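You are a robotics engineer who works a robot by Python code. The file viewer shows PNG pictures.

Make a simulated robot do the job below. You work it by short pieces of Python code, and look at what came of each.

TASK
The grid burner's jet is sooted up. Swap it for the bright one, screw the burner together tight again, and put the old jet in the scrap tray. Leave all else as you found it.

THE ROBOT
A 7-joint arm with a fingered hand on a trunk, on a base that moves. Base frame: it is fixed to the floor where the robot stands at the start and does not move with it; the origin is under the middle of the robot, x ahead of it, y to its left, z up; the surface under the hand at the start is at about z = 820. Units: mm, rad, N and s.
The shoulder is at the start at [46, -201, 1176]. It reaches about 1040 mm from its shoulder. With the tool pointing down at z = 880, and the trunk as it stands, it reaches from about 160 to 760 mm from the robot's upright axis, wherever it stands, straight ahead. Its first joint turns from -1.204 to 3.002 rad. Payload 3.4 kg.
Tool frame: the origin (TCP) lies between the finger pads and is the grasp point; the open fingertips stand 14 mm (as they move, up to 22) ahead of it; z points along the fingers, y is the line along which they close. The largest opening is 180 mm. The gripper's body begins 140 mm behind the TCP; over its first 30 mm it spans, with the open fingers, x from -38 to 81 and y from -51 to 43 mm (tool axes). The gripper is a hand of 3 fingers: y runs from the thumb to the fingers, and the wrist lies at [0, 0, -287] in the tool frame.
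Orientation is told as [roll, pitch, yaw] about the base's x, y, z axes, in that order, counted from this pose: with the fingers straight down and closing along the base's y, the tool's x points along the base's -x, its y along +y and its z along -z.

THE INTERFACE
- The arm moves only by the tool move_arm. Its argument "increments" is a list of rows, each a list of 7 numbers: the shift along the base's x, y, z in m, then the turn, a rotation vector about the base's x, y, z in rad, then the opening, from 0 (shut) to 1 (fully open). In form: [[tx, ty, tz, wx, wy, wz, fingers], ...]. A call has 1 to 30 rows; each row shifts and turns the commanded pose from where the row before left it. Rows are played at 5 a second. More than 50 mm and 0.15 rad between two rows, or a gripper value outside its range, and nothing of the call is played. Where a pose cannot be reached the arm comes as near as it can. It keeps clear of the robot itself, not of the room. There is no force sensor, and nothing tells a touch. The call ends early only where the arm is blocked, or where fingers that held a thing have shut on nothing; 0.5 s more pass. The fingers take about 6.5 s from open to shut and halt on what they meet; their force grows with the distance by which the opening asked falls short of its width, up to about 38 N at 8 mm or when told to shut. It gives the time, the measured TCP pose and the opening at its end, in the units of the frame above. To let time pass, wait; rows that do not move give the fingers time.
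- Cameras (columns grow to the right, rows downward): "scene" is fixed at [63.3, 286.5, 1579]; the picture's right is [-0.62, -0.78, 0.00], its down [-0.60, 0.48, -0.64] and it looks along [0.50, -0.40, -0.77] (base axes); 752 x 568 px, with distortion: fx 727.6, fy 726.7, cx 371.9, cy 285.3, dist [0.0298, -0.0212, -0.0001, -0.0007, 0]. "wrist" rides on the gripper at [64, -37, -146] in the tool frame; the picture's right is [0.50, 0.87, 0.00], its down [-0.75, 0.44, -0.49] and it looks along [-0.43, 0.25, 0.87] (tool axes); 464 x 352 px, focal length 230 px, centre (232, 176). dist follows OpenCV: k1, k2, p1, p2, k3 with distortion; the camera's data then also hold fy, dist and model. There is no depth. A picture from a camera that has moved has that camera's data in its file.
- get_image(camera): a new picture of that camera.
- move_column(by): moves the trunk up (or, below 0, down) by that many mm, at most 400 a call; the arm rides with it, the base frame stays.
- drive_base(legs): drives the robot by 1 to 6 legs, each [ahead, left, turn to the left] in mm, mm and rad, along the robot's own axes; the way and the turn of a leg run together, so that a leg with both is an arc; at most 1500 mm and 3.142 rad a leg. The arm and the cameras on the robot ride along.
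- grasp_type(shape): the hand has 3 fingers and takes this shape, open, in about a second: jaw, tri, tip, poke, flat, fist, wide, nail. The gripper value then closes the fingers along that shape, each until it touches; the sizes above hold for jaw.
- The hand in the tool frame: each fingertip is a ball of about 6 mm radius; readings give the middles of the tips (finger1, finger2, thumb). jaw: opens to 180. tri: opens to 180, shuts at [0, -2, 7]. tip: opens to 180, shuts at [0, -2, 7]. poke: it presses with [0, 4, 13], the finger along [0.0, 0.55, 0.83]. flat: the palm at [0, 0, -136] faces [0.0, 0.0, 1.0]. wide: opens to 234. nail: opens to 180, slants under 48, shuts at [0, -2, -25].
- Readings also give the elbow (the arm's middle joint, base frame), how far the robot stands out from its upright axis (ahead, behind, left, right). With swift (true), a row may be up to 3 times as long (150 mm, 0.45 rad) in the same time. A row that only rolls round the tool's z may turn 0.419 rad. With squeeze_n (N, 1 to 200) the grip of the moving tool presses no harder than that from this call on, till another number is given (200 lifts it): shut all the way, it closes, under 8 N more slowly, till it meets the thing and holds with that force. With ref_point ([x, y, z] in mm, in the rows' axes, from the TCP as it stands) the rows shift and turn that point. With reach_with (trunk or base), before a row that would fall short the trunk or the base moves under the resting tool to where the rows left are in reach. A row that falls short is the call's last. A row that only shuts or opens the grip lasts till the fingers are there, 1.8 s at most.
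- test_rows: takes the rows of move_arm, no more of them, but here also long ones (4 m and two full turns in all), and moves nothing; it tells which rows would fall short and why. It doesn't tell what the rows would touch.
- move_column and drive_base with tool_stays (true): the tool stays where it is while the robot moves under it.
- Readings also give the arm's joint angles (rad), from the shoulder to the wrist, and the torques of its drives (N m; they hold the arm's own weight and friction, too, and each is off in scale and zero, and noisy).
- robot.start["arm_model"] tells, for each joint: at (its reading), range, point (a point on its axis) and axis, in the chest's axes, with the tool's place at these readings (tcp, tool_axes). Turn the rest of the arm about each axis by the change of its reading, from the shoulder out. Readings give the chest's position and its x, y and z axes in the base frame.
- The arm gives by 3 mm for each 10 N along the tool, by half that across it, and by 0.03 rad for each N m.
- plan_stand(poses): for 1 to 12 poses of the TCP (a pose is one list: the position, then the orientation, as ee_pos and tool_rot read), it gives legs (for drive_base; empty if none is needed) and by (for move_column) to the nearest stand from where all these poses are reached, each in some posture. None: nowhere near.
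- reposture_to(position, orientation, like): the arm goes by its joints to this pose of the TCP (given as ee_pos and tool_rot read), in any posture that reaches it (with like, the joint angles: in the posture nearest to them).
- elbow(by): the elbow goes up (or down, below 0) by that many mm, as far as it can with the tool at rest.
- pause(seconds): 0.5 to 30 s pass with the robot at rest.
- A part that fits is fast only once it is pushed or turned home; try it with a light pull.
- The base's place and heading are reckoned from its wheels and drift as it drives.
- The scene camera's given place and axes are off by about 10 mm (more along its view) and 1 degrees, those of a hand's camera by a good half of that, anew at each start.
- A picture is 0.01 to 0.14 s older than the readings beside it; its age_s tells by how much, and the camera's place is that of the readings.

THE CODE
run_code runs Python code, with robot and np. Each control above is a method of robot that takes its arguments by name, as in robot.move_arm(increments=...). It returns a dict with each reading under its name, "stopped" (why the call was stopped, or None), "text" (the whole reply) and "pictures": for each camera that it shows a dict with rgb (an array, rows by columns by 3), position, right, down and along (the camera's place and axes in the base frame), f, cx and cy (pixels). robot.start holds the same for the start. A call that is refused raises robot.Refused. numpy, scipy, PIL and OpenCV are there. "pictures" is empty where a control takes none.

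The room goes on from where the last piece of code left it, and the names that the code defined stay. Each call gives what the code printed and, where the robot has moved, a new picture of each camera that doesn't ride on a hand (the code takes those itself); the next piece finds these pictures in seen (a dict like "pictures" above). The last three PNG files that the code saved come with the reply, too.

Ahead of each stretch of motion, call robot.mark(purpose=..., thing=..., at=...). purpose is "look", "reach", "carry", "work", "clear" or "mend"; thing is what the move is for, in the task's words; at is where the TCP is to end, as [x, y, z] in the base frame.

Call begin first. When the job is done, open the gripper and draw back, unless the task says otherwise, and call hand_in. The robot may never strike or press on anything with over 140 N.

Request:
begin()

```text
The code runs in /workdir/runs/start0.
time: 0.0
ee_pos: [398.8, -194.4, 1183.7]
tool_rot: [0.001, 0.002, 0.0]
opening: 180.0
shape: jaw
fingertips: [[82.8, 47.4, 7.1], [-83.0, 48.2, 7.7], [-0.2, -96.0, 6.8]]
joint angles: [-0.007, 2.567, 0.382, 1.89, -0.576, 1.417, 2.065]
joint torques: [9.97, 6.13, 4.42, -6.7, 0.79, 0.01, -0.19]
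elbow: [109.0, -399.6, 1501.7]
trunk travel left (down, up): [-284.0, 258.0]
robot x, y, heading: [1.7, -2.0, -0.002]
stands out: [492.0, 255.0, 236.0, 489.0]
chest position: [28.5, -5.4, 1177.1]
chest axes: [[0.996, 0.0004, -0.089], [0.0, 1.0, 0.0041], [0.089, -0.0041, 0.996]]
at 0 s; pictures: scene
```

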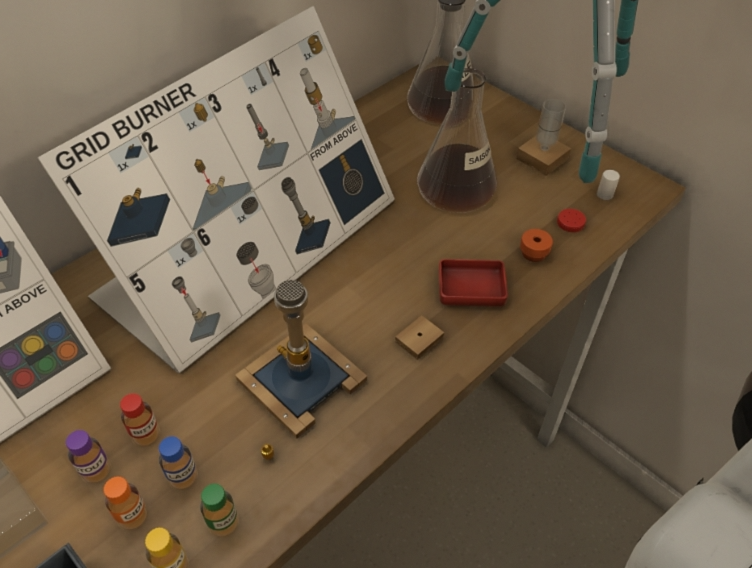

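```python
from PIL import Image
import cv2, json
print(robot.start.keys())
print(robot.start['arm_model'])
r=robot.get_image(camera='scene'); S=r['pictures']['scene']
print({k:v for k,v in S.items() if k!='rgb'})
def crop(p,box,s,name):
    im=Image.fromarray(p['rgb'] if isinstance(p,dict) else p).crop(box)
    im=im.resize((int(im.width*s),int(im.height*s)),Image.LANCZOS); im.save(name)
crop(S,(30,0,410,380),3,'a.png')
crop(S,(220,240,520,480),4,'b.png')
r=robot.get_image(camera='wrist'); W=r['pictures']['wrist']
print({k:v for k,v in W.items() if k!='rgb'})
crop(W,(0,0,464,352),2,'c.png')
```

```text
dict_keys(['stopped', 'text', 'time', 'ee_pos', 'tool_rot', 'opening', 'shape', 'fingertips', 'joint angles', 'joint torques', 'elbow', 'trunk travel left (down, up)', 'robot x, y, heading', 'stands out', 'chest position', 'chest axes', 'pictures', 'arm_model'])
{'at': [-0.00733, 2.56738, 0.38258, 1.88949, -0.57666, 1.41738, 2.06403], 'range': [[-1.15192, 2.96706], [-0.40143, 2.56563], [-2.56563, 2.56563], [0.03491, 2.51327], [-2.86234, 2.86234], [-2.00713, 2.00713], [-3.00197, 3.00197]], 'point': [[17.3, -121.2, 0.9], [17.3, -196.2, 1.2], [17.8, -258.5, 98.4], [48.7, -393.8, 331.5], [158.3, -353.9, 350.4], [339.7, -182.7, 328.6], [344.7, -183.0, 273.8]], 'axis': [[-0.0004, -1.0, 0.0041], [-1.0, 0.0004, 0.0051], [0.0041, -0.5397, 0.8419], [-0.3704, 0.7812, 0.5026], [0.8808, 0.4672, -0.077], [-0.4713, 0.8806, -0.0482], [0.0899, -0.0064, -0.9959]], 'slides': [False, False, False, False, False, False, False], 'tcp': [365.6, -184.5, 42.5], 'tool_axes': [[-0.996, -0.0004, -0.0899], [0.0002, 1.0, -0.0064], [0.0899, -0.0064, -0.9959]]}
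{'position': array([  63.3,  286.5, 1579. ]), 'right': array([-0.6209, -0.7839,  0.    ]), 'down': array([-0.6036,  0.4781, -0.6381]), 'along': array([ 0.5002, -0.3962, -0.77  ]), 'f': 727.6, 'cx': 371.9, 'cy': 285.3, 'fy': 726.7, 'dist': array([ 0.0298, -0.0212, -0.0001, -0.0007,  0.    ]), 'model': 'radial', 'age_s': 0.049}
{'position': array([ 334.8, -230.7, 1330.2]), 'right': array([-0.4998,  0.8661,  0.0013]), 'down': array([0.7543, 0.4346, 0.4921]), 'along': array([ 0.4256,  0.247 , -0.8706]), 'f': 229.9, 'cx': 232.0, 'cy': 176.0, 'age_s': 0.026}
at 0 s; pictures: a.png, b.png, c.png
```

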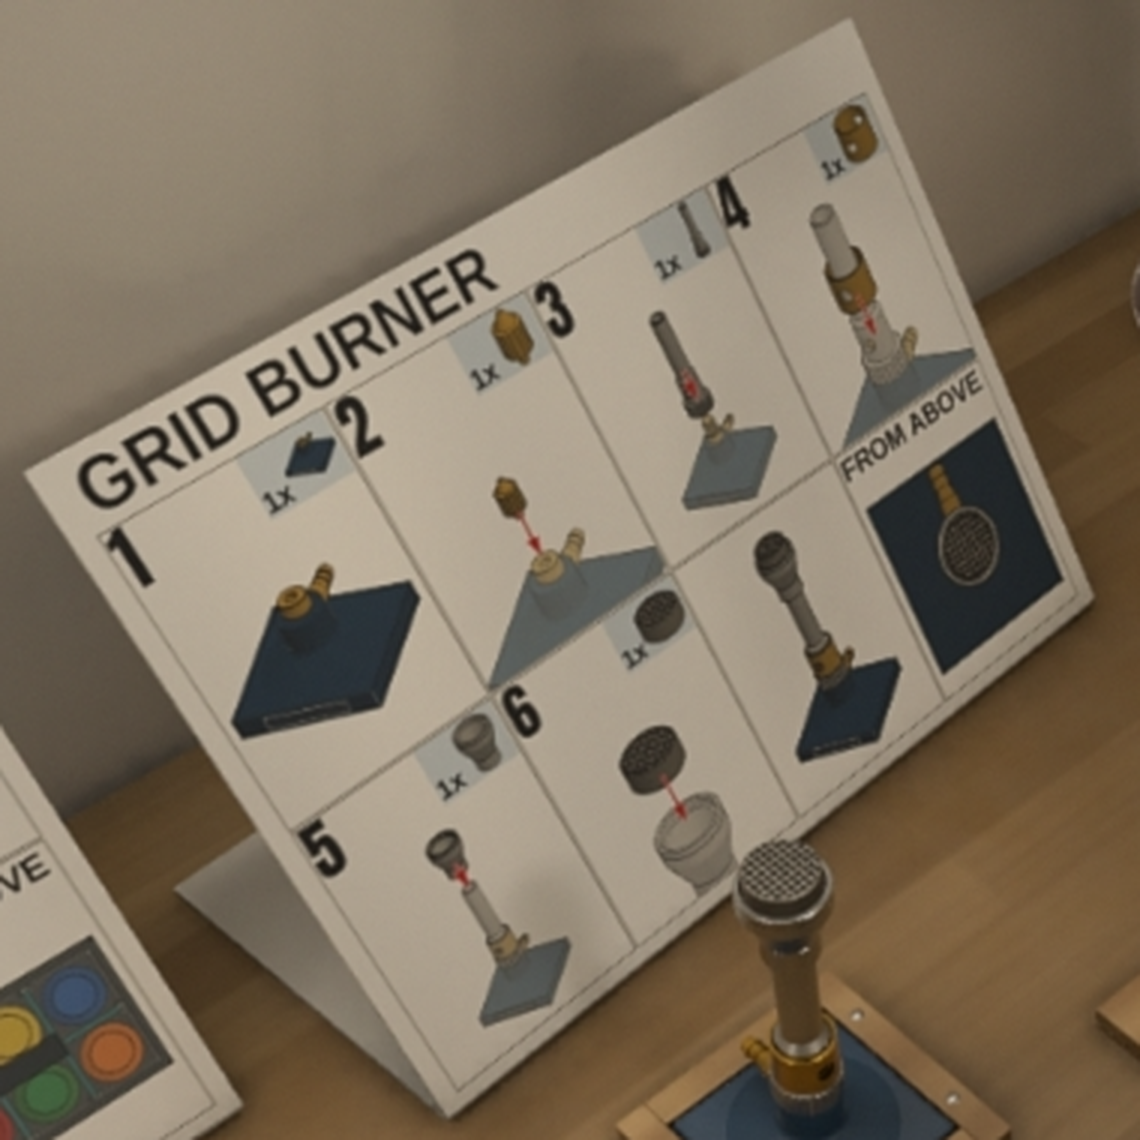

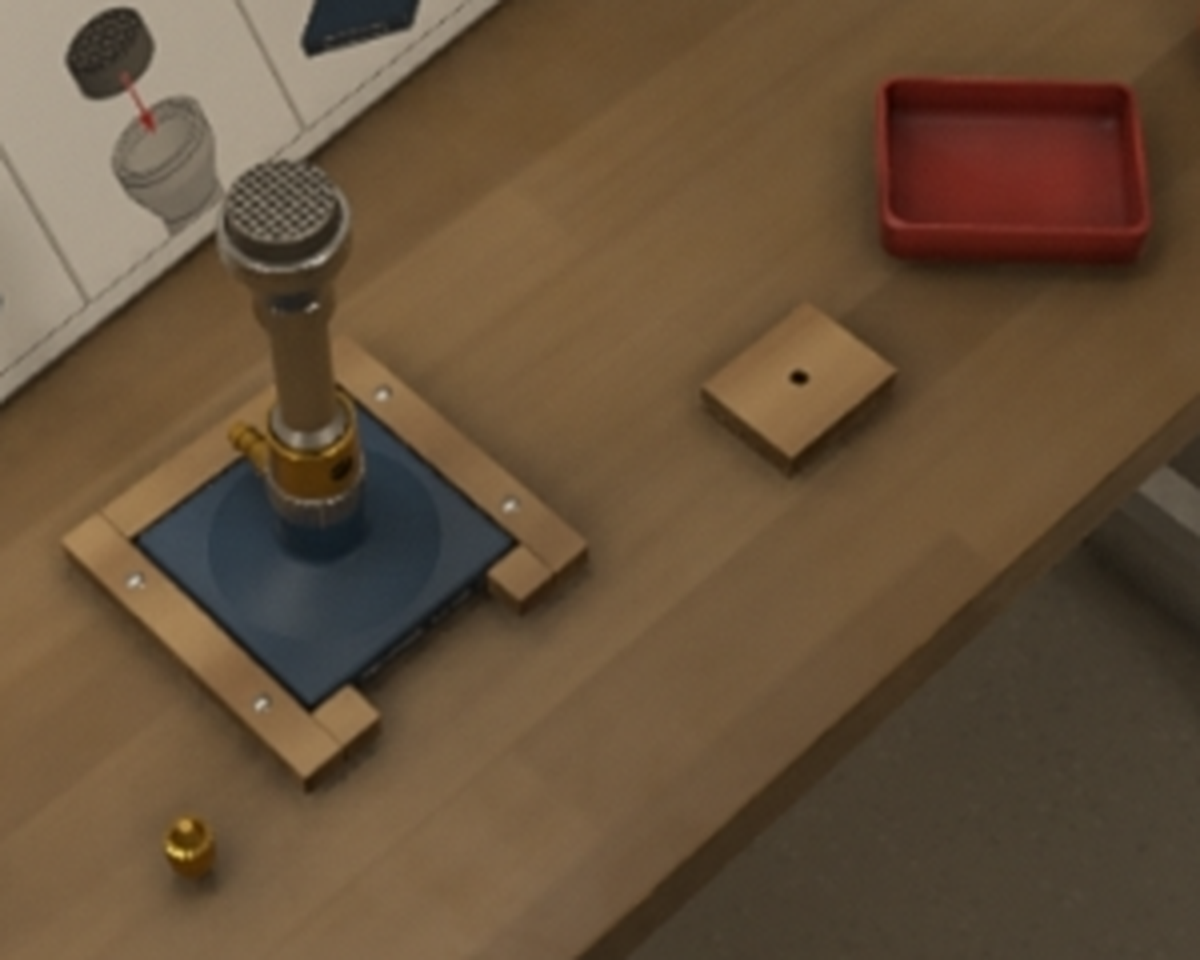

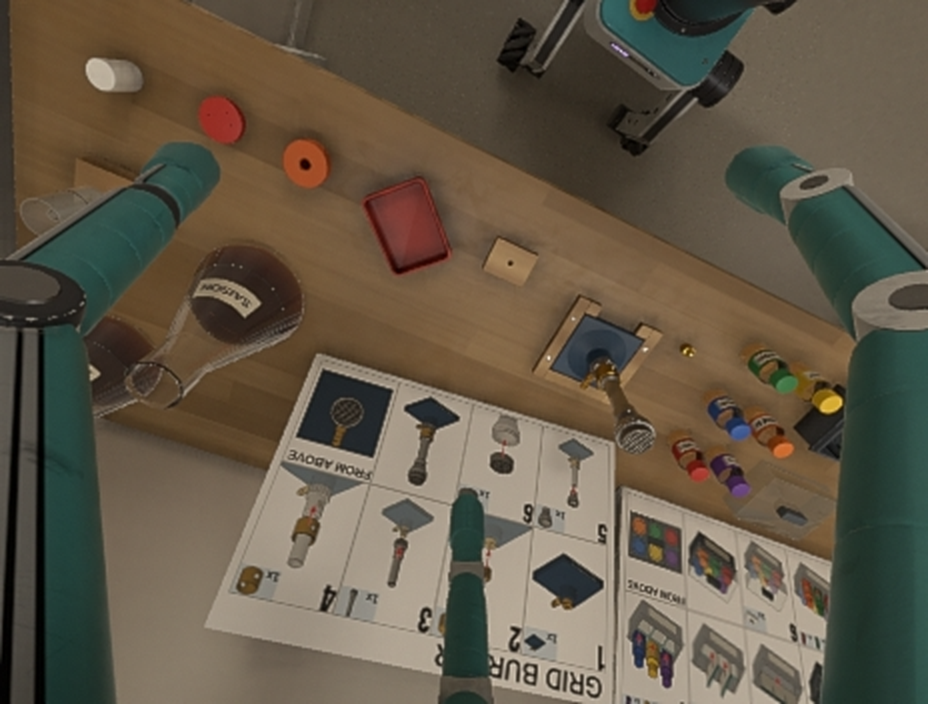

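```python
def ray(p,u,v):
    fx=p['f']; fy=p.get('fy',fx)
    if 'dist' in p:
        K=np.array([[fx,0,p['cx']],[0,fy,p['cy']],[0,0,1]])
        x,y=cv2.undistortPoints(np.array([[[u,v]]],float),K,np.array(p['dist'])).ravel()
    else:
        x,y=(u-p['cx'])/fx,(v-p['cy'])/fy
    d=np.array(p['right'])*x+np.array(p['down'])*y+np.array(p['along'])
    return np.array(p['position'],float),d/np.linalg.norm(d)
def onz(p,u,v,z):
    o,d=ray(p,u,v); return o+d*(z-o[2])/d[2]
def proj(p,X):
    X=np.array(X,float)-p['position']
    c=np.array([X@p['right'],X@p['down'],X@p['along']])
    x,y=c[0]/c[2],c[1]/c[2]
    if 'dist' in p:
        k1,k2,p1,p2,k3=p['dist']; r2=x*x+y*y; f=1+k1*r2+k2*r2*r2
        x,y=x*f+2*p1*x*y+p2*(r2+2*x*x), y*f+p1*(r2+2*y*y)+2*p2*x*y
    return np.array([p['f']*x+p['cx'],p.get('fy',p['f'])*y+p['cy']])
def tri(obs):
    A=np.zeros((3,3));b=np.zeros(3);rs=[]
    for p,u,v in obs:
        o,d=ray(p,u,v);M=np.eye(3)-np.outer(d,d);A+=M;b+=M@o;rs.append((o,M))
    X=np.linalg.solve(A,b)
    return X.round(1),[round(float(np.linalg.norm(M@(X-o))),1) for o,M in rs]
S0=S;W0=W
print('hole',tri([(S,419.8,334.3),(W,255,131.5)]))
print('jet',tri([(S,267.5,452),(W,344,175.5)]))
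print('grid',tri([(S,290.5,291),(W,318,218.5)]))
print('jigc',tri([(S,297,434),(W,331,166)]))
print('jigc',tri([(S,366.5,377),(W,290,147.5)]))
crop(S,(255,270,335,400),8,'a.png')
crop(S,(245,430,290,475),16,'b.png')
crop(W,(255,130,365,240),8,'c.png')
```

```text
hole (array([ 454.3, -100. ,  822.4]), [1.3, 1.3])
jet (array([433.2, 145.7, 836.4]), [4.1, 4.1])
grid (array([497.8,  53.8, 987.7]), [2.9, 2.9])
jigc (array([432.4, 105.5, 829.8]), [2.2, 2.2])
jigc (array([445.9,  -6.9, 822.5]), [1.2, 1.2])
at 0 s; pictures: a.png, b.png, c.png
```

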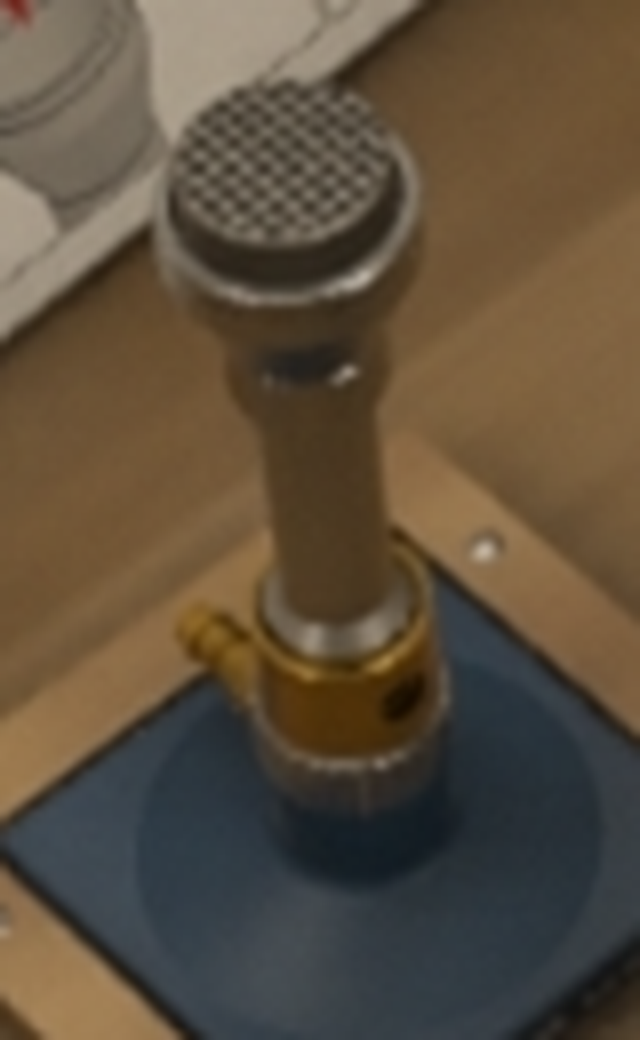

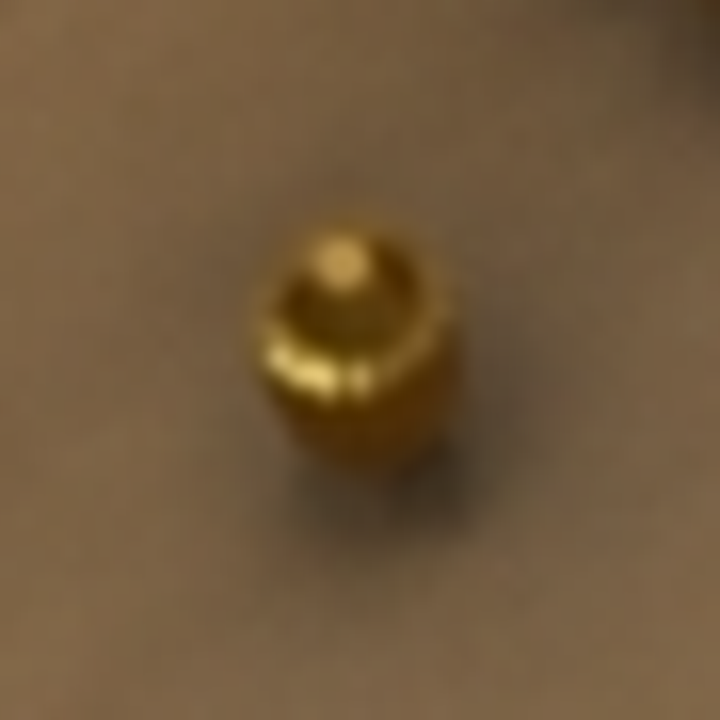

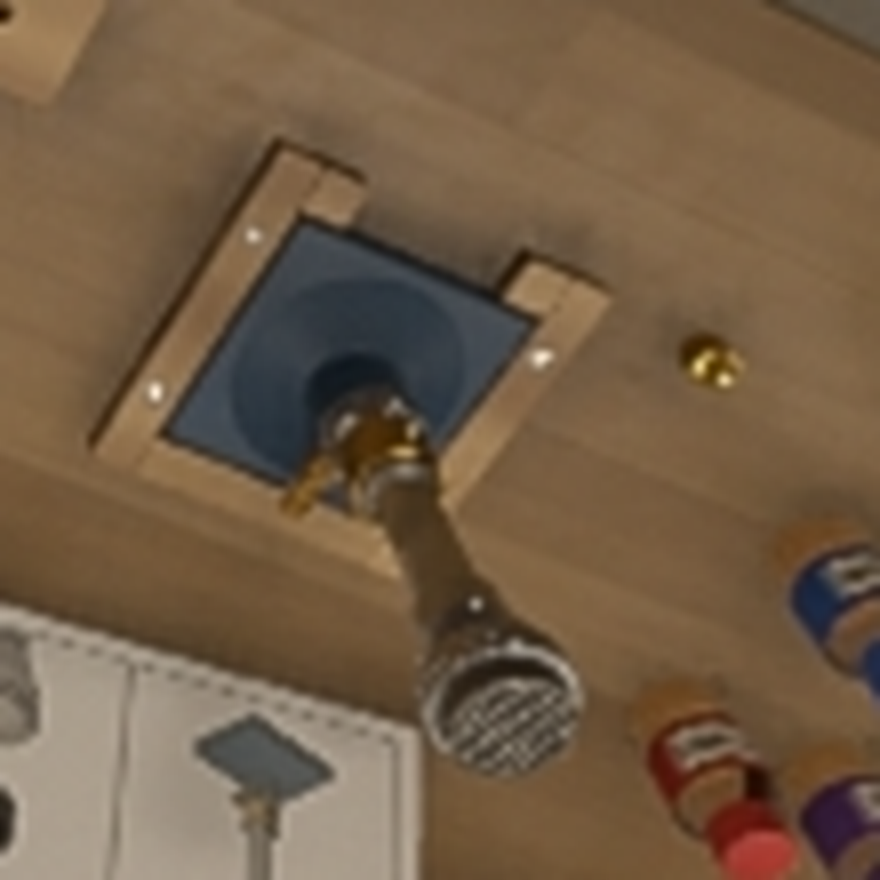

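```python
src=np.float32([[38.5,157],[313,6.5],[395,201],[179,372]])
dst=np.float32([[0,0],[1600,0],[1600,1200],[0,1200]])
H=cv2.getPerspectiveTransform(src,dst)
acc=np.mean([robot.get_image(camera='scene')['pictures']['scene']['rgb'].astype(float) for i in range(8)],0).astype(np.uint8)
w=cv2.warpPerspective(acc,H,(1600,1200),flags=cv2.INTER_LANCZOS4)
Image.fromarray(w).save('a.png')
crop(acc,(175,90,255,215),9,'b.png')
crop(acc,(235,25,355,175),7,'c.png')
```

```text
at 0 s; pictures: a.png, b.png, c.png
```

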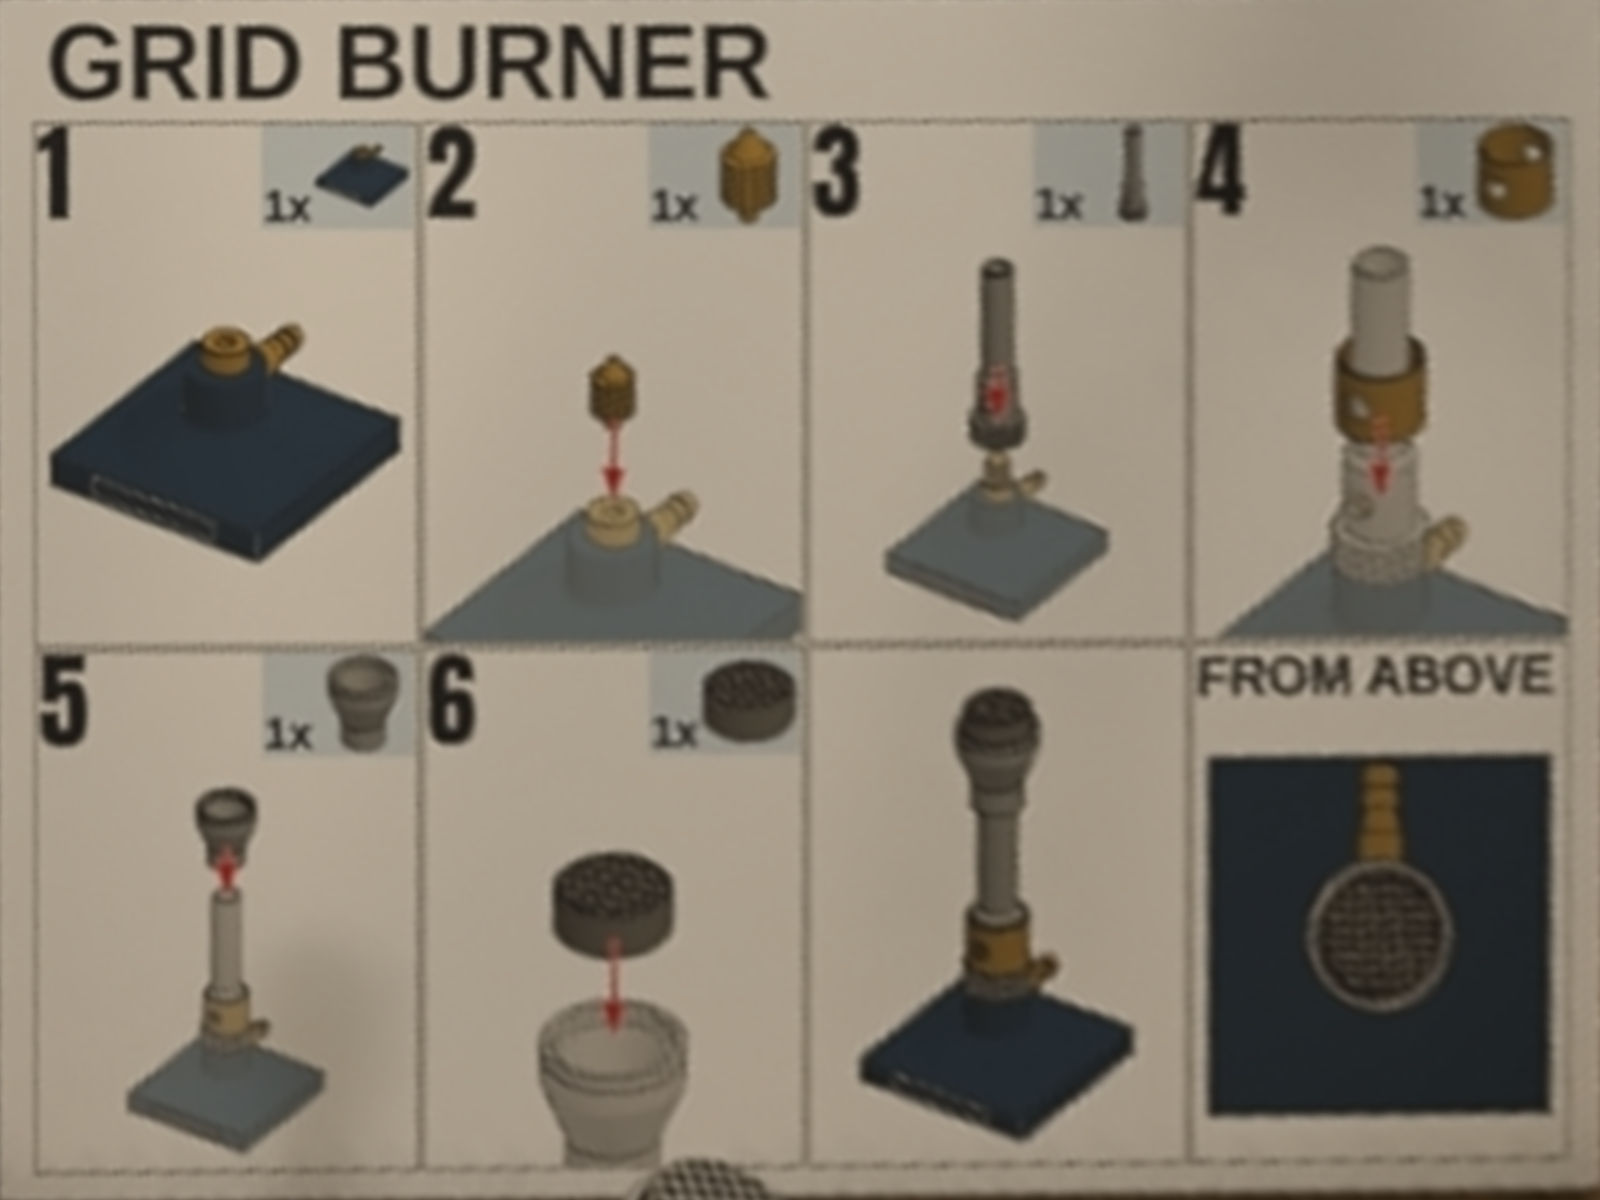

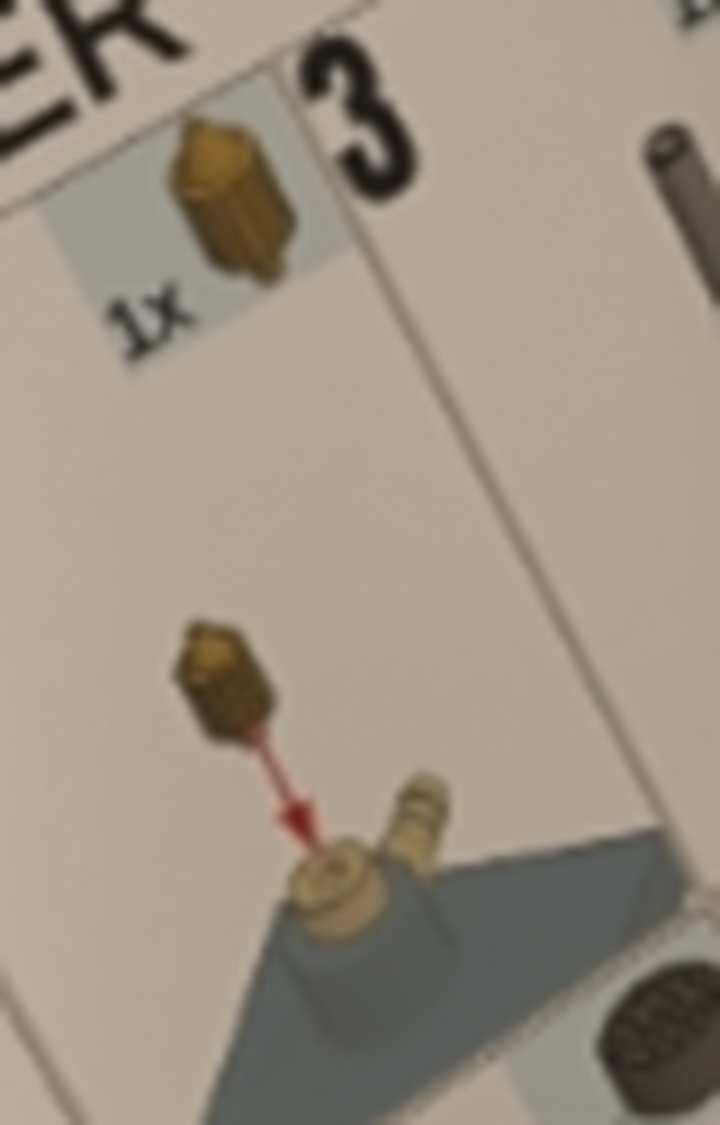

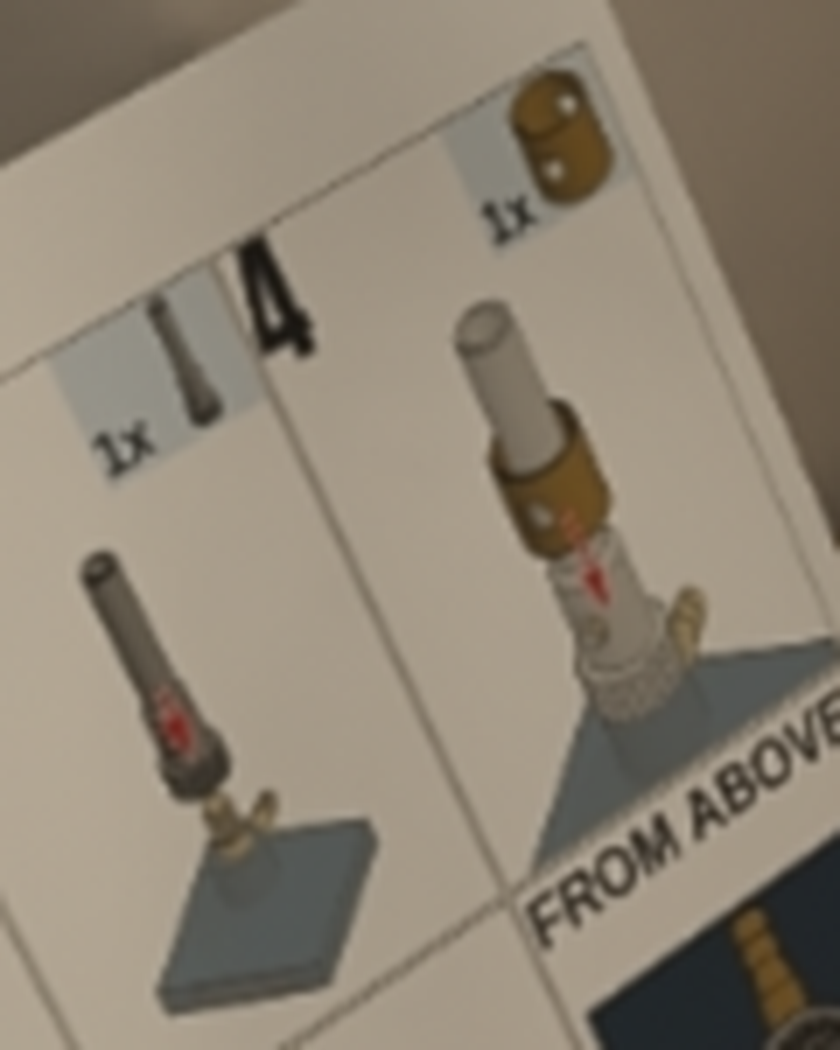

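```python
print('board BL',tri([(S,179,372),(W,308,212.5)]), onz(S,179,372,820))
print('board BR',tri([(S,395,201),(W,159,177)]), onz(S,395,201,820))
print('board TR',tri([(S,313,6.5),(W,102.5,313.5)]))
for n,(u,v) in dict(t1=(440,260),t2=(505,261),t3=(508,297),t4=(440,296)).items(): print(n,onz(S,u,v,838).round())
for n,a,b in [('green',(216,496),(394,191.5)),('blue',(172,447),(370,216)),('red',(133,403),(349.5,237.5))]:
    print(n,tri([(S,*a),(W,*b)]))
# screws of the jig
for n,a,b in [('s1',(220+381/4,240+394/4),(255+156/8,130+391/8)),('s2',(220+511/4,240+506/4),(255+254/8,130+236/8)),('s3',(220+262/4,240+705/4),(255+541/8,130+357/8))]:
    print(n,tri([(S,a[0]-.5,a[1]-.5),(W,b[0]-.5,b[1]-.5)]))
crop(acc,(420,0,680,200),4,'a.png')
print(robot.test_rows(increments=[[0.098,0.246,-0.13,0,0,0,0.4],[0,0,-0.12,0,0,0,0.4],[0,0,0,0,0,3,0.4],[0,0,0,0,0,2.5,0.4]])['text'])
```

```text
board BL (array([590.4, 166.2, 814.1]), [7.3, 7.3]) [594.92012468 167.98490055 820.        ]
board BR (array([ 685.7, -247.3,  801.2]), [5.7, 5.7]) [ 663.60024854 -233.15057782  820.        ]
board TR (array([ 831.4, -220.3, 1072.4]), [9.5, 9.5])
t1 [ 522. -195.  838.]
t2 [ 466. -263.  838.]
t3 [ 419. -222.  838.]
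t4 [ 475. -153.  838.]
green (array([394.5, 222.8, 899.4]), [4.5, 4.5])
blue (array([471. , 230.7, 897. ]), [5.6, 5.6])
red (array([545.8, 238. , 896. ]), [7.0, 7.0])
s1 (array([533.4,   8.7, 822.8]), [1.9, 1.9])
s2 (array([473.4,   2.5, 823.9]), [2.0, 2.0])
s3 (array([461. , 102.7, 828.7]), [2.1, 2.1])
would fall short: row 1, 2, 3, 4 (row 1: joint 2 at its end (1 is at the shoulder); short by 123.0 mm and 0.0 rad; another posture of the arm reaches the last pose; with reach_with the robot looks for a place from which the rows are in reach)
fingertips at the last pose, as now bent (base frame): [[471.0, 146.0, 929.0], [589.0, 29.0, 929.0], [428.0, -15.0, 928.0]]
at 0 s; pictures: scene, a.png
```

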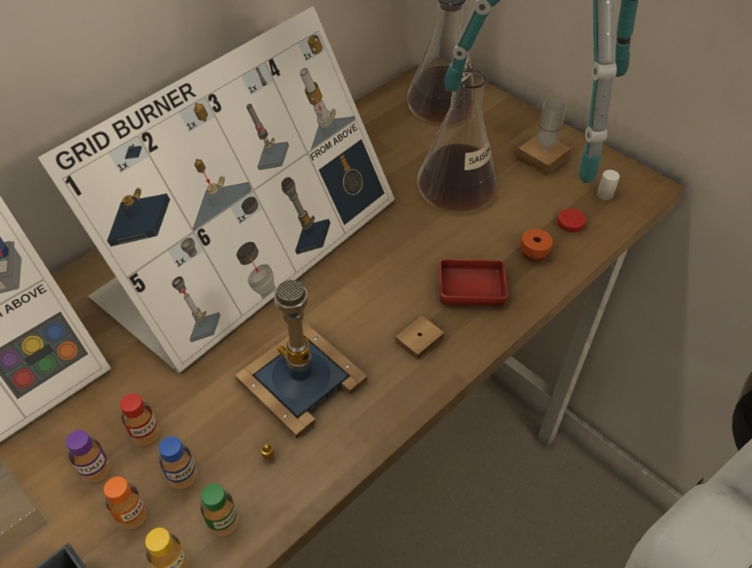

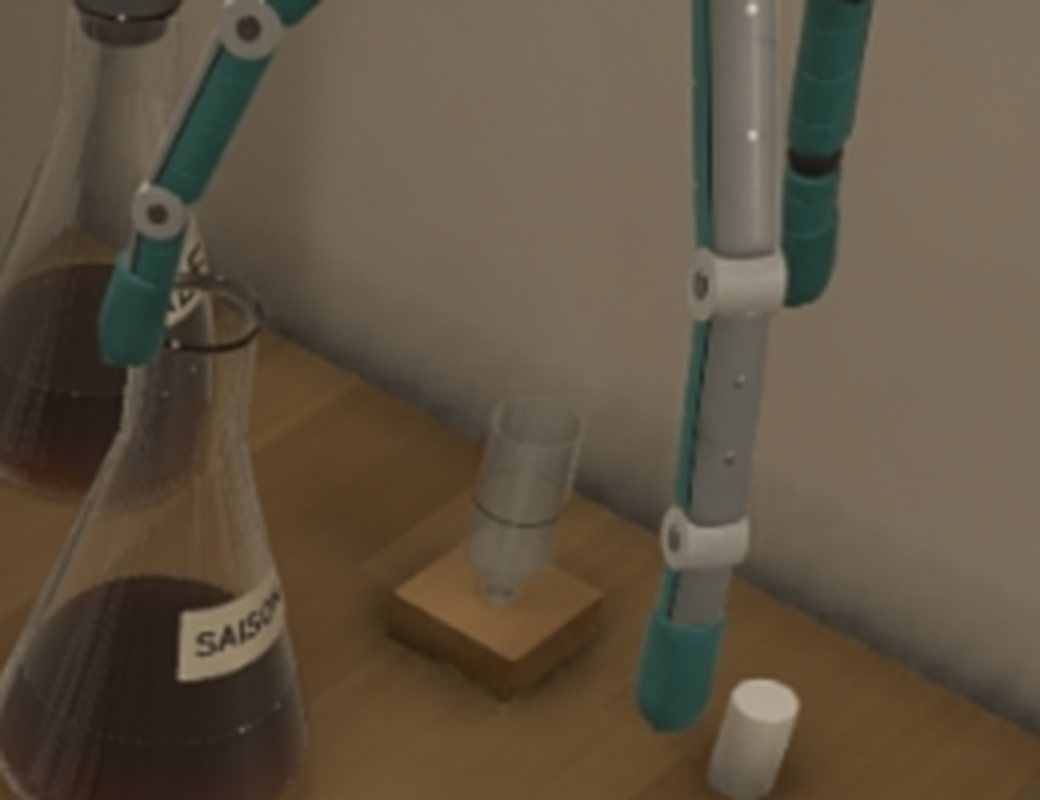

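```python
from scipy.spatial.transform import Rotation as Rot
from scipy.optimize import least_squares
AM=robot.start['arm_model']
q0=np.array(AM['at']);QR=np.array(AM['range']);PT=np.array(AM['point']);AX=np.array(AM['axis']);AX/=np.linalg.norm(AX,axis=1)[:,None]
CP=np.array(robot.start['chest position']);CA=np.array(robot.start['chest axes']).T
def fk(q,cp=None,ca=None,full=False):
    cp=CP if cp is None else cp; ca=CA if ca is None else ca
    R=np.eye(3);t=np.zeros(3);pts=[];axs=[]
    for i in range(7):
        pts.append(cp+ca@(R@PT[i]+t));axs.append(ca@R@AX[i])
        Ri=Rot.from_rotvec(AX[i]*(q[i]-q0[i])).as_matrix()
        t=t+R@(PT[i]-Ri@PT[i]);R=R@Ri
    p=cp+ca@(R@np.array(AM['tcp'])+t);Rt=ca@R@np.array(AM['tool_axes']).T
    return (p,Rt,np.array(pts),np.array(axs)) if full else (p,Rt)
R0=np.diag([-1.,1,-1])
def Rtool(rpy): return Rot.from_euler('xyz',rpy).as_matrix()@R0
print(fk(q0))
def ik(p,rpy,qi,cp=None,w=0.0,qr=None):
    Rt=Rtool(rpy); qr=qi if qr is None else qr
    def f(q):
        a,b=fk(q,cp);return np.r_[(a-p)/100,Rot.from_matrix(b@Rt.T).as_rotvec()*3,w*(q-qr)]
    s=least_squares(f,np.clip(qi,QR[:,0]+1e-3,QR[:,1]-1e-3),bounds=(QR[:,0],QR[:,1]))
    return s.x,np.linalg.norm(s.fun[:6])
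rng=np.random.default_rng(0)
for P in ([497,52,1050],[497,52,930],[433,146,835]):
    print(P); sols=[]
    for k in range(40):
        q,e=ik(np.array(P),[0,0,0],rng.uniform(QR[:,0],QR[:,1]))
        if e<1e-3: sols.append(q)
    sols.sort(key=lambda q:q[1])
    for q in sols[::2]: print(q.round(2),fk(q,full=True)[2][3].round())
print(robot.plan_stand(poses=[[497,52,1050,0,0,0],[497,52,930,0,0,0],[433,146,835,0,0,0],[470,-208,850,0,0,0]]))
```

```text
(array([ 396.4201 , -189.92801, 1186.13515]), array([[-1.00001710e+00, -3.70400000e-04,  9.05300000e-04],
       [-4.29810000e-04,  1.00002632e+00, -2.28085000e-03],
       [-8.98040000e-04, -2.29220000e-03, -9.99943740e-01]]))
[497, 52, 1050]
[ 2.36  0.24 -2.13  1.54 -0.85  1.31  2.58] [ 347. -265. 1410.]
[ 2.33  0.25 -2.09  1.54 -0.89  1.33  2.6 ] [ 352. -269. 1401.]
[ 1.7   0.29 -1.18  1.89  1.74 -1.94  0.07] [ 422. -283. 1204.]
[ 2.    0.31 -1.63  1.51 -1.25  1.64  2.76] [ 400. -290. 1302.]
[ 1.83  0.33 -1.33  1.89  1.83 -1.8   0.04] [ 413. -296. 1249.]
[497, 52, 930]
[ 2.35  0.11 -2.42  1.65 -0.76  0.96  2.52] [ 357. -221. 1403.]
[ 2.13  0.28 -1.95  1.97  1.92 -1.19 -0.04] [ 388. -279. 1337.]
[ 1.99  0.3  -1.9   1.59 -1.25  1.34  2.78] [ 406. -286. 1288.]
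[ 1.89  0.32 -1.77  1.59 -1.35  1.44  2.8 ] [ 413. -293. 1255.]
[ 1.51  0.33 -1.31  1.98  1.53 -1.82  0.05] [ 417. -297. 1130.]
[433, 146, 835]
[ 2.02 -0.02 -2.14  1.58 -1.16  1.03  2.96] [ 412. -166. 1294.]
[ 1.91  0.03 -2.01  1.58 -1.29  1.15  3.  ] [ 422. -184. 1259.]
[ 1.21  0.06 -1.19  1.59 -2.03  1.9   2.93] [ 400. -195. 1022.]
[ 1.25  0.07 -1.23  1.59 -1.99  1.86  2.95] [ 405. -199. 1033.]
[ 1.31  0.09 -1.3   1.58 -1.92  1.8   2.98] [ 412. -204. 1054.]
[ 1.5   0.14 -1.58  1.96  1.42 -1.6   0.25] [ 427. -222. 1115.]
[ 1.54  0.14 -1.61  1.96  1.44 -1.57  0.26] [ 428. -222. 1128.]
{'stopped': None, 'text': 'legs: []\nby: 0.0', 'legs': [], 'by': 0.0, 'pictures': {}}
at 0 s; pictures: scene
```

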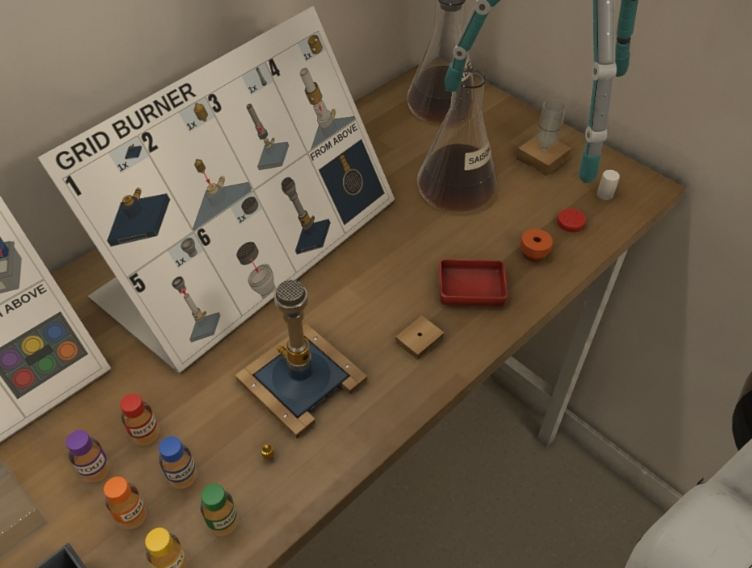

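```python
qg,e=ik(np.array([480,45,1080]),[0,0,0],np.array([2.1,0.3,-1.75,1.51,-1.15,1.55,2.7]),w=0.001)
print(qg.round(2),e)
for s in np.linspace(0,1,11):
    q=q0+(qg-q0)*s;p,R,pts,_=fk(q,full=True);print(round(s,1),p.round(),R[:,2].round(2),pts[3].round())
# same branch with base turned or shifted
for (dx,dy,th) in [(0,200,0),(0,300,0),(0,0,0.5),(0,0,0.7),(0,100,0.4)]:
    Rb=Rot.from_euler('z',th).as_matrix()
    out=[]
    for P in ([497,52,1050],[497,52,930],[433,146,835],[470,-208,850]):
        Pl=Rb.T@(np.array(P)-[dx,dy,0])
        q,e=ik(Pl,[0,0,1.0],q0,w=0.001); out.append((q.round(2),round(e,2)))
    print(dx,dy,th,out)
```

```text
[ 2.14  0.33 -1.73  1.54 -1.11  1.59  2.75] 3.708596914263867e-08
0.0 [ 396. -190. 1186.] [ 0. -0. -1.] [ 107. -401. 1501.]
0.1 [ 402. -273. 1213.] [ 0.13  0.16 -0.98] [  44. -473. 1450.]
0.2 [ 402. -332. 1207.] [ 0.21  0.34 -0.92] [  10. -530. 1375.]
0.3 [ 411. -354. 1178.] [ 0.25  0.5  -0.83] [  12. -569. 1291.]
0.4 [ 434. -336. 1144.] [ 0.22  0.64 -0.74] [  49. -586. 1214.]
0.5 [ 463. -281. 1119.] [ 0.13  0.73 -0.67] [ 115. -581. 1160.]
0.6 [ 485. -202. 1107.] [-0.    0.75 -0.66] [ 196. -555. 1139.]
0.7 [ 492. -114. 1104.] [-0.12  0.68 -0.72] [ 276. -511. 1154.]
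0.8 [ 486.  -35. 1099.] [-0.19  0.53 -0.83] [ 340. -450. 1201.]
0.9 [ 477.   21. 1089.] [-0.15  0.29 -0.95] [ 377. -377. 1270.]
1.0 [ 480.   45. 1080.] [ 0.  0. -1.] [ 379. -297. 1346.]
0 200 0 [(array([-0.52,  2.57,  0.63,  1.77, -0.83,  1.23,  1.25]), np.float64(0.0)), (array([-0.72,  2.57,  0.6 ,  1.84, -1.  ,  1.02,  1.35]), np.float64(0.0)), (array([-1.15,  2.57,  1.02,  1.96, -1.43,  1.12,  1.85]), np.float64(0.1)), (array([-0.54,  2.11,  0.15,  1.76, -1.18,  1.  ,  0.86]), np.float64(0.0))]
0 300 0 [(array([-0.41,  2.41,  0.45,  1.77, -0.88,  1.27,  1.06]), np.float64(0.0)), (array([-0.59,  2.41,  0.4 ,  1.84, -1.01,  1.03,  1.14]), np.float64(0.0)), (array([-0.82,  2.57,  0.52,  2.03, -1.23,  0.81,  1.58]), np.float64(0.0)), (array([-0.44,  1.98,  0.05,  1.58, -1.18,  1.08,  0.6 ]), np.float64(0.0))]
0 0 0.5 [(array([-0.39,  2.46,  0.51,  1.89, -0.86,  1.22,  1.21]), np.float64(0.0)), (array([-0.58,  2.49,  0.45,  1.97, -1.01,  0.97,  1.31]), np.float64(0.0)), (array([-1.12,  2.57,  0.96,  1.91, -1.4 ,  1.1 ,  1.77]), np.float64(0.0)), (array([ 0.09,  2.14, -0.55,  2.19, -1.32,  0.84,  0.93]), np.float64(0.0))]
0 0 0.7 [(array([-0.18,  2.23,  0.35,  2.  , -0.98,  1.34,  1.13]), np.float64(0.0)), (array([-0.38,  2.23,  0.26,  2.08, -1.15,  1.06,  1.21]), np.float64(0.0)), (array([-0.77,  2.57,  0.45,  2.06, -1.22,  0.77,  1.56]), np.float64(0.0)), (array([ 0.38,  2.29, -1.05,  2.26, -1.27,  0.69,  0.62]), np.float64(0.0))]
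0 100 0.4 [(array([-0.3 ,  2.35,  0.44,  1.95, -0.92,  1.27,  1.17]), np.float64(0.0)), (array([-0.5 ,  2.36,  0.37,  2.03, -1.08,  1.01,  1.26]), np.float64(0.0)), (array([-0.88,  2.57,  0.65,  2.06, -1.31,  0.88,  1.72]), np.float64(0.0)), (array([ 0.19,  2.15, -0.72,  2.07, -1.23,  0.83,  0.7 ]), np.float64(0.0))]
at 0 s; pictures: none, as the robot has not moved
```

```python
print('table corner',onz(S,685,186,820),'edge',onz(S,500,88,820),'front edge',onz(S,290,545,820))
print('baseboard',onz(S,640,480,0),onz(S,570,428,0),onz(S,505,380,0),'leg foot',onz(S,545,444,0))
print('wrist table edge',onz(W,8,60,820),onz(W,120,20,820),onz(W,370,147,820))
crop(acc,(480,200,752,568),3,'a.png')
```

```text
table corner [ 414.61433126 -599.03700224  820.        ] edge [ 768.08574634 -556.53969337  820.        ] front edge [333.40793013 181.33848067 820.        ]
baseboard [ 250.40888432 -647.79693501    0.        ] [ 439.67583223 -622.96510232    0.        ] [ 633.69717174 -596.83718348    0.        ] leg foot [ 447.72764313 -544.04069748    0.        ]
wrist table edge [ 577.09965815 -602.43458443  820.        ] [ 401.37257359 -429.60523581  820.        ] [351.46594662 159.14632429 820.        ]
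at 0 s; pictures: a.png
```

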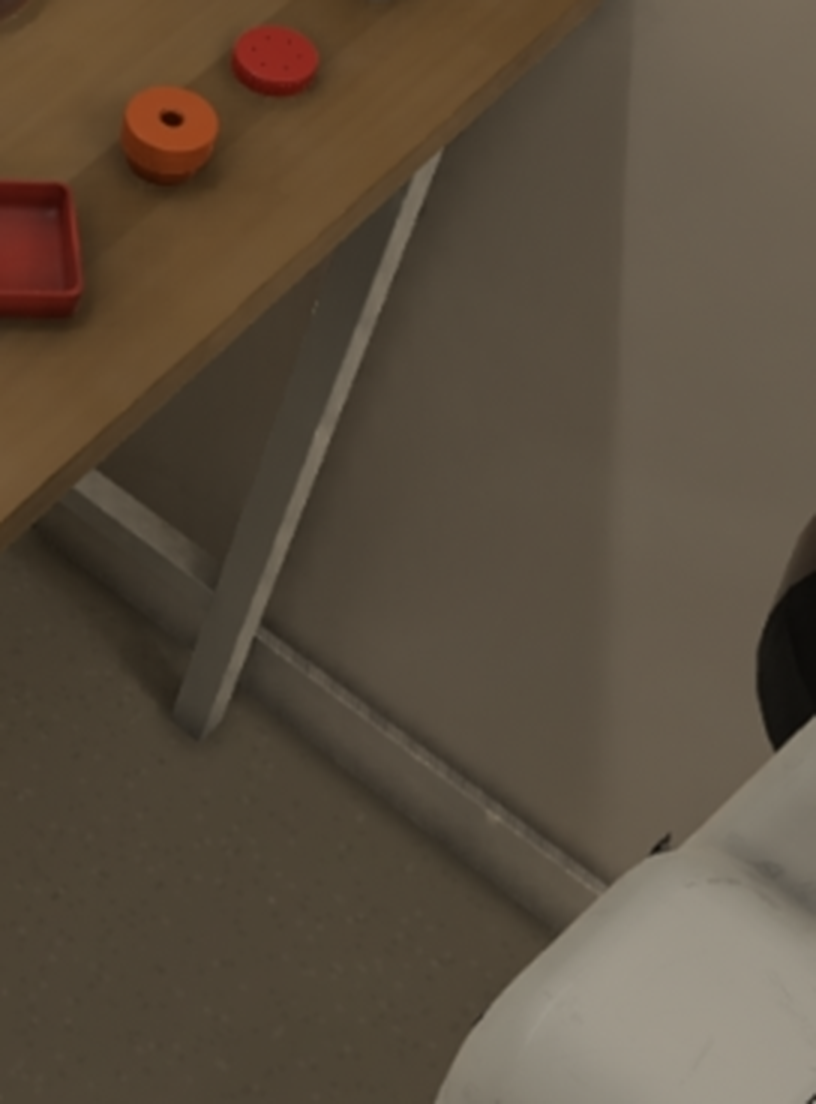

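```python
for (dx,dy,th) in [(0,0,0.65),(0,0,0.75),(0,60,0.6),(0,100,0.55),(-30,95,0.6),(0,150,0.45)]:
    Rb=Rot.from_euler('z',th).as_matrix()
    print(dx,dy,th,'tcp',(Rb@np.array([397,-192,1184])+[dx,dy,0]).round())
    for P in ([497,52,930],[497,52,870],[433,146,835],[470,-208,850]):
        Pl=Rb.T@(np.array(P)-[dx,dy,0])
        q,e=ik(Pl,[0,0,0],q0,w=0.001); print('   ',q.round(2),round(e,2))
```

```text
0 0 0.65 tcp [ 432.   87. 1184.]
    [-0.38  2.44  0.16  2.07 -0.98  0.89  2.14] 0.0
    [-0.52  2.46  0.15  2.07 -1.06  0.75  2.2 ] 0.0
    [-0.84  2.57  0.56  2.02 -1.25  0.83  2.61] 0.0
    [ 0.22  2.31 -0.92  2.25 -1.21  0.63  1.64] 0.0
0 0 0.75 tcp [ 421.  130. 1184.]
    [-0.25  2.31  0.05  2.12 -1.07  0.95  2.1 ] 0.0
    [-0.41  2.32  0.05  2.11 -1.17  0.81  2.17] 0.0
    [-0.71  2.57  0.35  2.09 -1.19  0.71  2.5 ] 0.0
    [ 0.35  2.37 -1.14  2.27 -1.19  0.59  1.48] 0.0
0 60 0.6 tcp [ 436.  126. 1184.]
    [-0.29  2.35  0.09  2.11 -1.05  0.93  2.12] 0.0
    [-0.45  2.37  0.09  2.11 -1.14  0.79  2.19] 0.0
    [-0.73  2.57  0.41  2.12 -1.24  0.73  2.58] 0.0
    [ 0.29  2.32 -1.04  2.18 -1.14  0.64  1.48] 0.0
0 100 0.55 tcp [ 439.  144. 1184.]
    [-0.25  2.31  0.05  2.12 -1.07  0.95  2.1 ] 0.0
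    [-0.41  2.32  0.05  2.12 -1.17  0.81  2.17] 0.0
    [-0.68  2.57  0.34  2.16 -1.24  0.69  2.57] 0.0
    [ 0.31  2.3  -1.07  2.13 -1.11  0.66  1.4 ] 0.0
-30 95 0.6 tcp [ 406.  161. 1184.]
    [-0.22  2.26  0.01  2.05 -1.08  0.99  2.02] 0.0
    [-0.38  2.26  0.01  2.05 -1.16  0.86  2.07] 0.0
    [-0.63  2.57  0.21  2.11 -1.13  0.63  2.38] 0.0
    [ 0.33  2.29 -1.1   2.06 -1.07  0.68  1.32] 0.0
0 150 0.45 tcp [ 441.  150. 1184.]
    [-0.26  2.31  0.05  2.1  -1.06  0.95  2.09] 0.0
    [-0.42  2.32  0.06  2.09 -1.16  0.82  2.15] 0.0
    [-0.67  2.57  0.31  2.17 -1.24  0.67  2.56] 0.0
    [ 0.27  2.25 -1.    2.04 -1.07  0.7   1.37] 0.0
at 0 s; pictures: none, as the robot has not moved
```

```python
LOG=[]
def show(r,full=False):
    LOG.append(r)
    print('t',r['time'],'stop',r['stopped'],'pos',r['ee_pos'],'rot',r['tool_rot'],'open',r['opening'])
    print('  q',r['joint angles'],'tq',r['joint torques']); print('  tips',r['fingertips'])
    if full: print(r['text'])
def wr(): return robot.get_image(camera='wrist')['pictures']['wrist']
def sc(): return robot.get_image(camera='scene')['pictures']['scene']
robot.mark(purpose='reach',thing='burner barrel',at=[424,117,1184])
r=robot.drive_base(legs=[[0,0,0.72]]); show(r,True)
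W1=wr();S1=sc();R1=r
print({k:v for k,v in S1.items() if k!='rgb'})
crop(W1,(0,0,464,352),2.5,'a.png')
```

```text
t 2.4 stop None pos [427.6, 116.8, 1185.0] rot [0.002, 0.002, 0.724] open 180.0
  q [-0.005, 2.566, 0.382, 1.89, -0.578, 1.419, 2.063] tq [9.59, 5.92, 4.51, -6.66, 0.81, -0.08, -0.19]
  tips [[82.8, 47.4, 7.1], [-83.0, 48.2, 7.7], [-0.2, -96.0, 6.8]]
time: 2.4
ee_pos: [427.6, 116.8, 1185.0]
tool_rot: [0.002, 0.002, 0.724]
opening: 180.0
shape: jaw
fingertips: [[82.8, 47.4, 7.1], [-83.0, 48.2, 7.7], [-0.2, -96.0, 6.8]]
joint angles: [-0.005, 2.566, 0.382, 1.89, -0.578, 1.419, 2.063]
joint torques: [9.59, 5.92, 4.51, -6.66, 0.81, -0.08, -0.19]
elbow: [343.6, -230.4, 1500.9]
trunk travel left (down, up): [-284.0, 258.0]
robot x, y, heading: [2.7, 0.4, 0.722]
stands out: [491.0, 285.0, 261.0, 490.0]
chest position: [24.3, 15.0, 1177.9]
chest axes: [[0.7475, 0.6583, -0.0889], [-0.6607, 0.7507, 0.004], [0.0693, 0.0557, 0.996]]
{'position': array([  63.3,  286.5, 1579. ]), 'right': array([-0.6209, -0.7839,  0.    ]), 'down': array([-0.6036,  0.4781, -0.6381]), 'along': array([ 0.5002, -0.3962, -0.77  ]), 'f': 727.6, 'cx': 371.9, 'cy': 285.3, 'fy': 726.7, 'dist': array([ 0.0298, -0.0212, -0.0001, -0.0007,  0.    ]), 'model': 'radial', 'age_s': 0.032}
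at 2 s; pictures: scene, a.png
```

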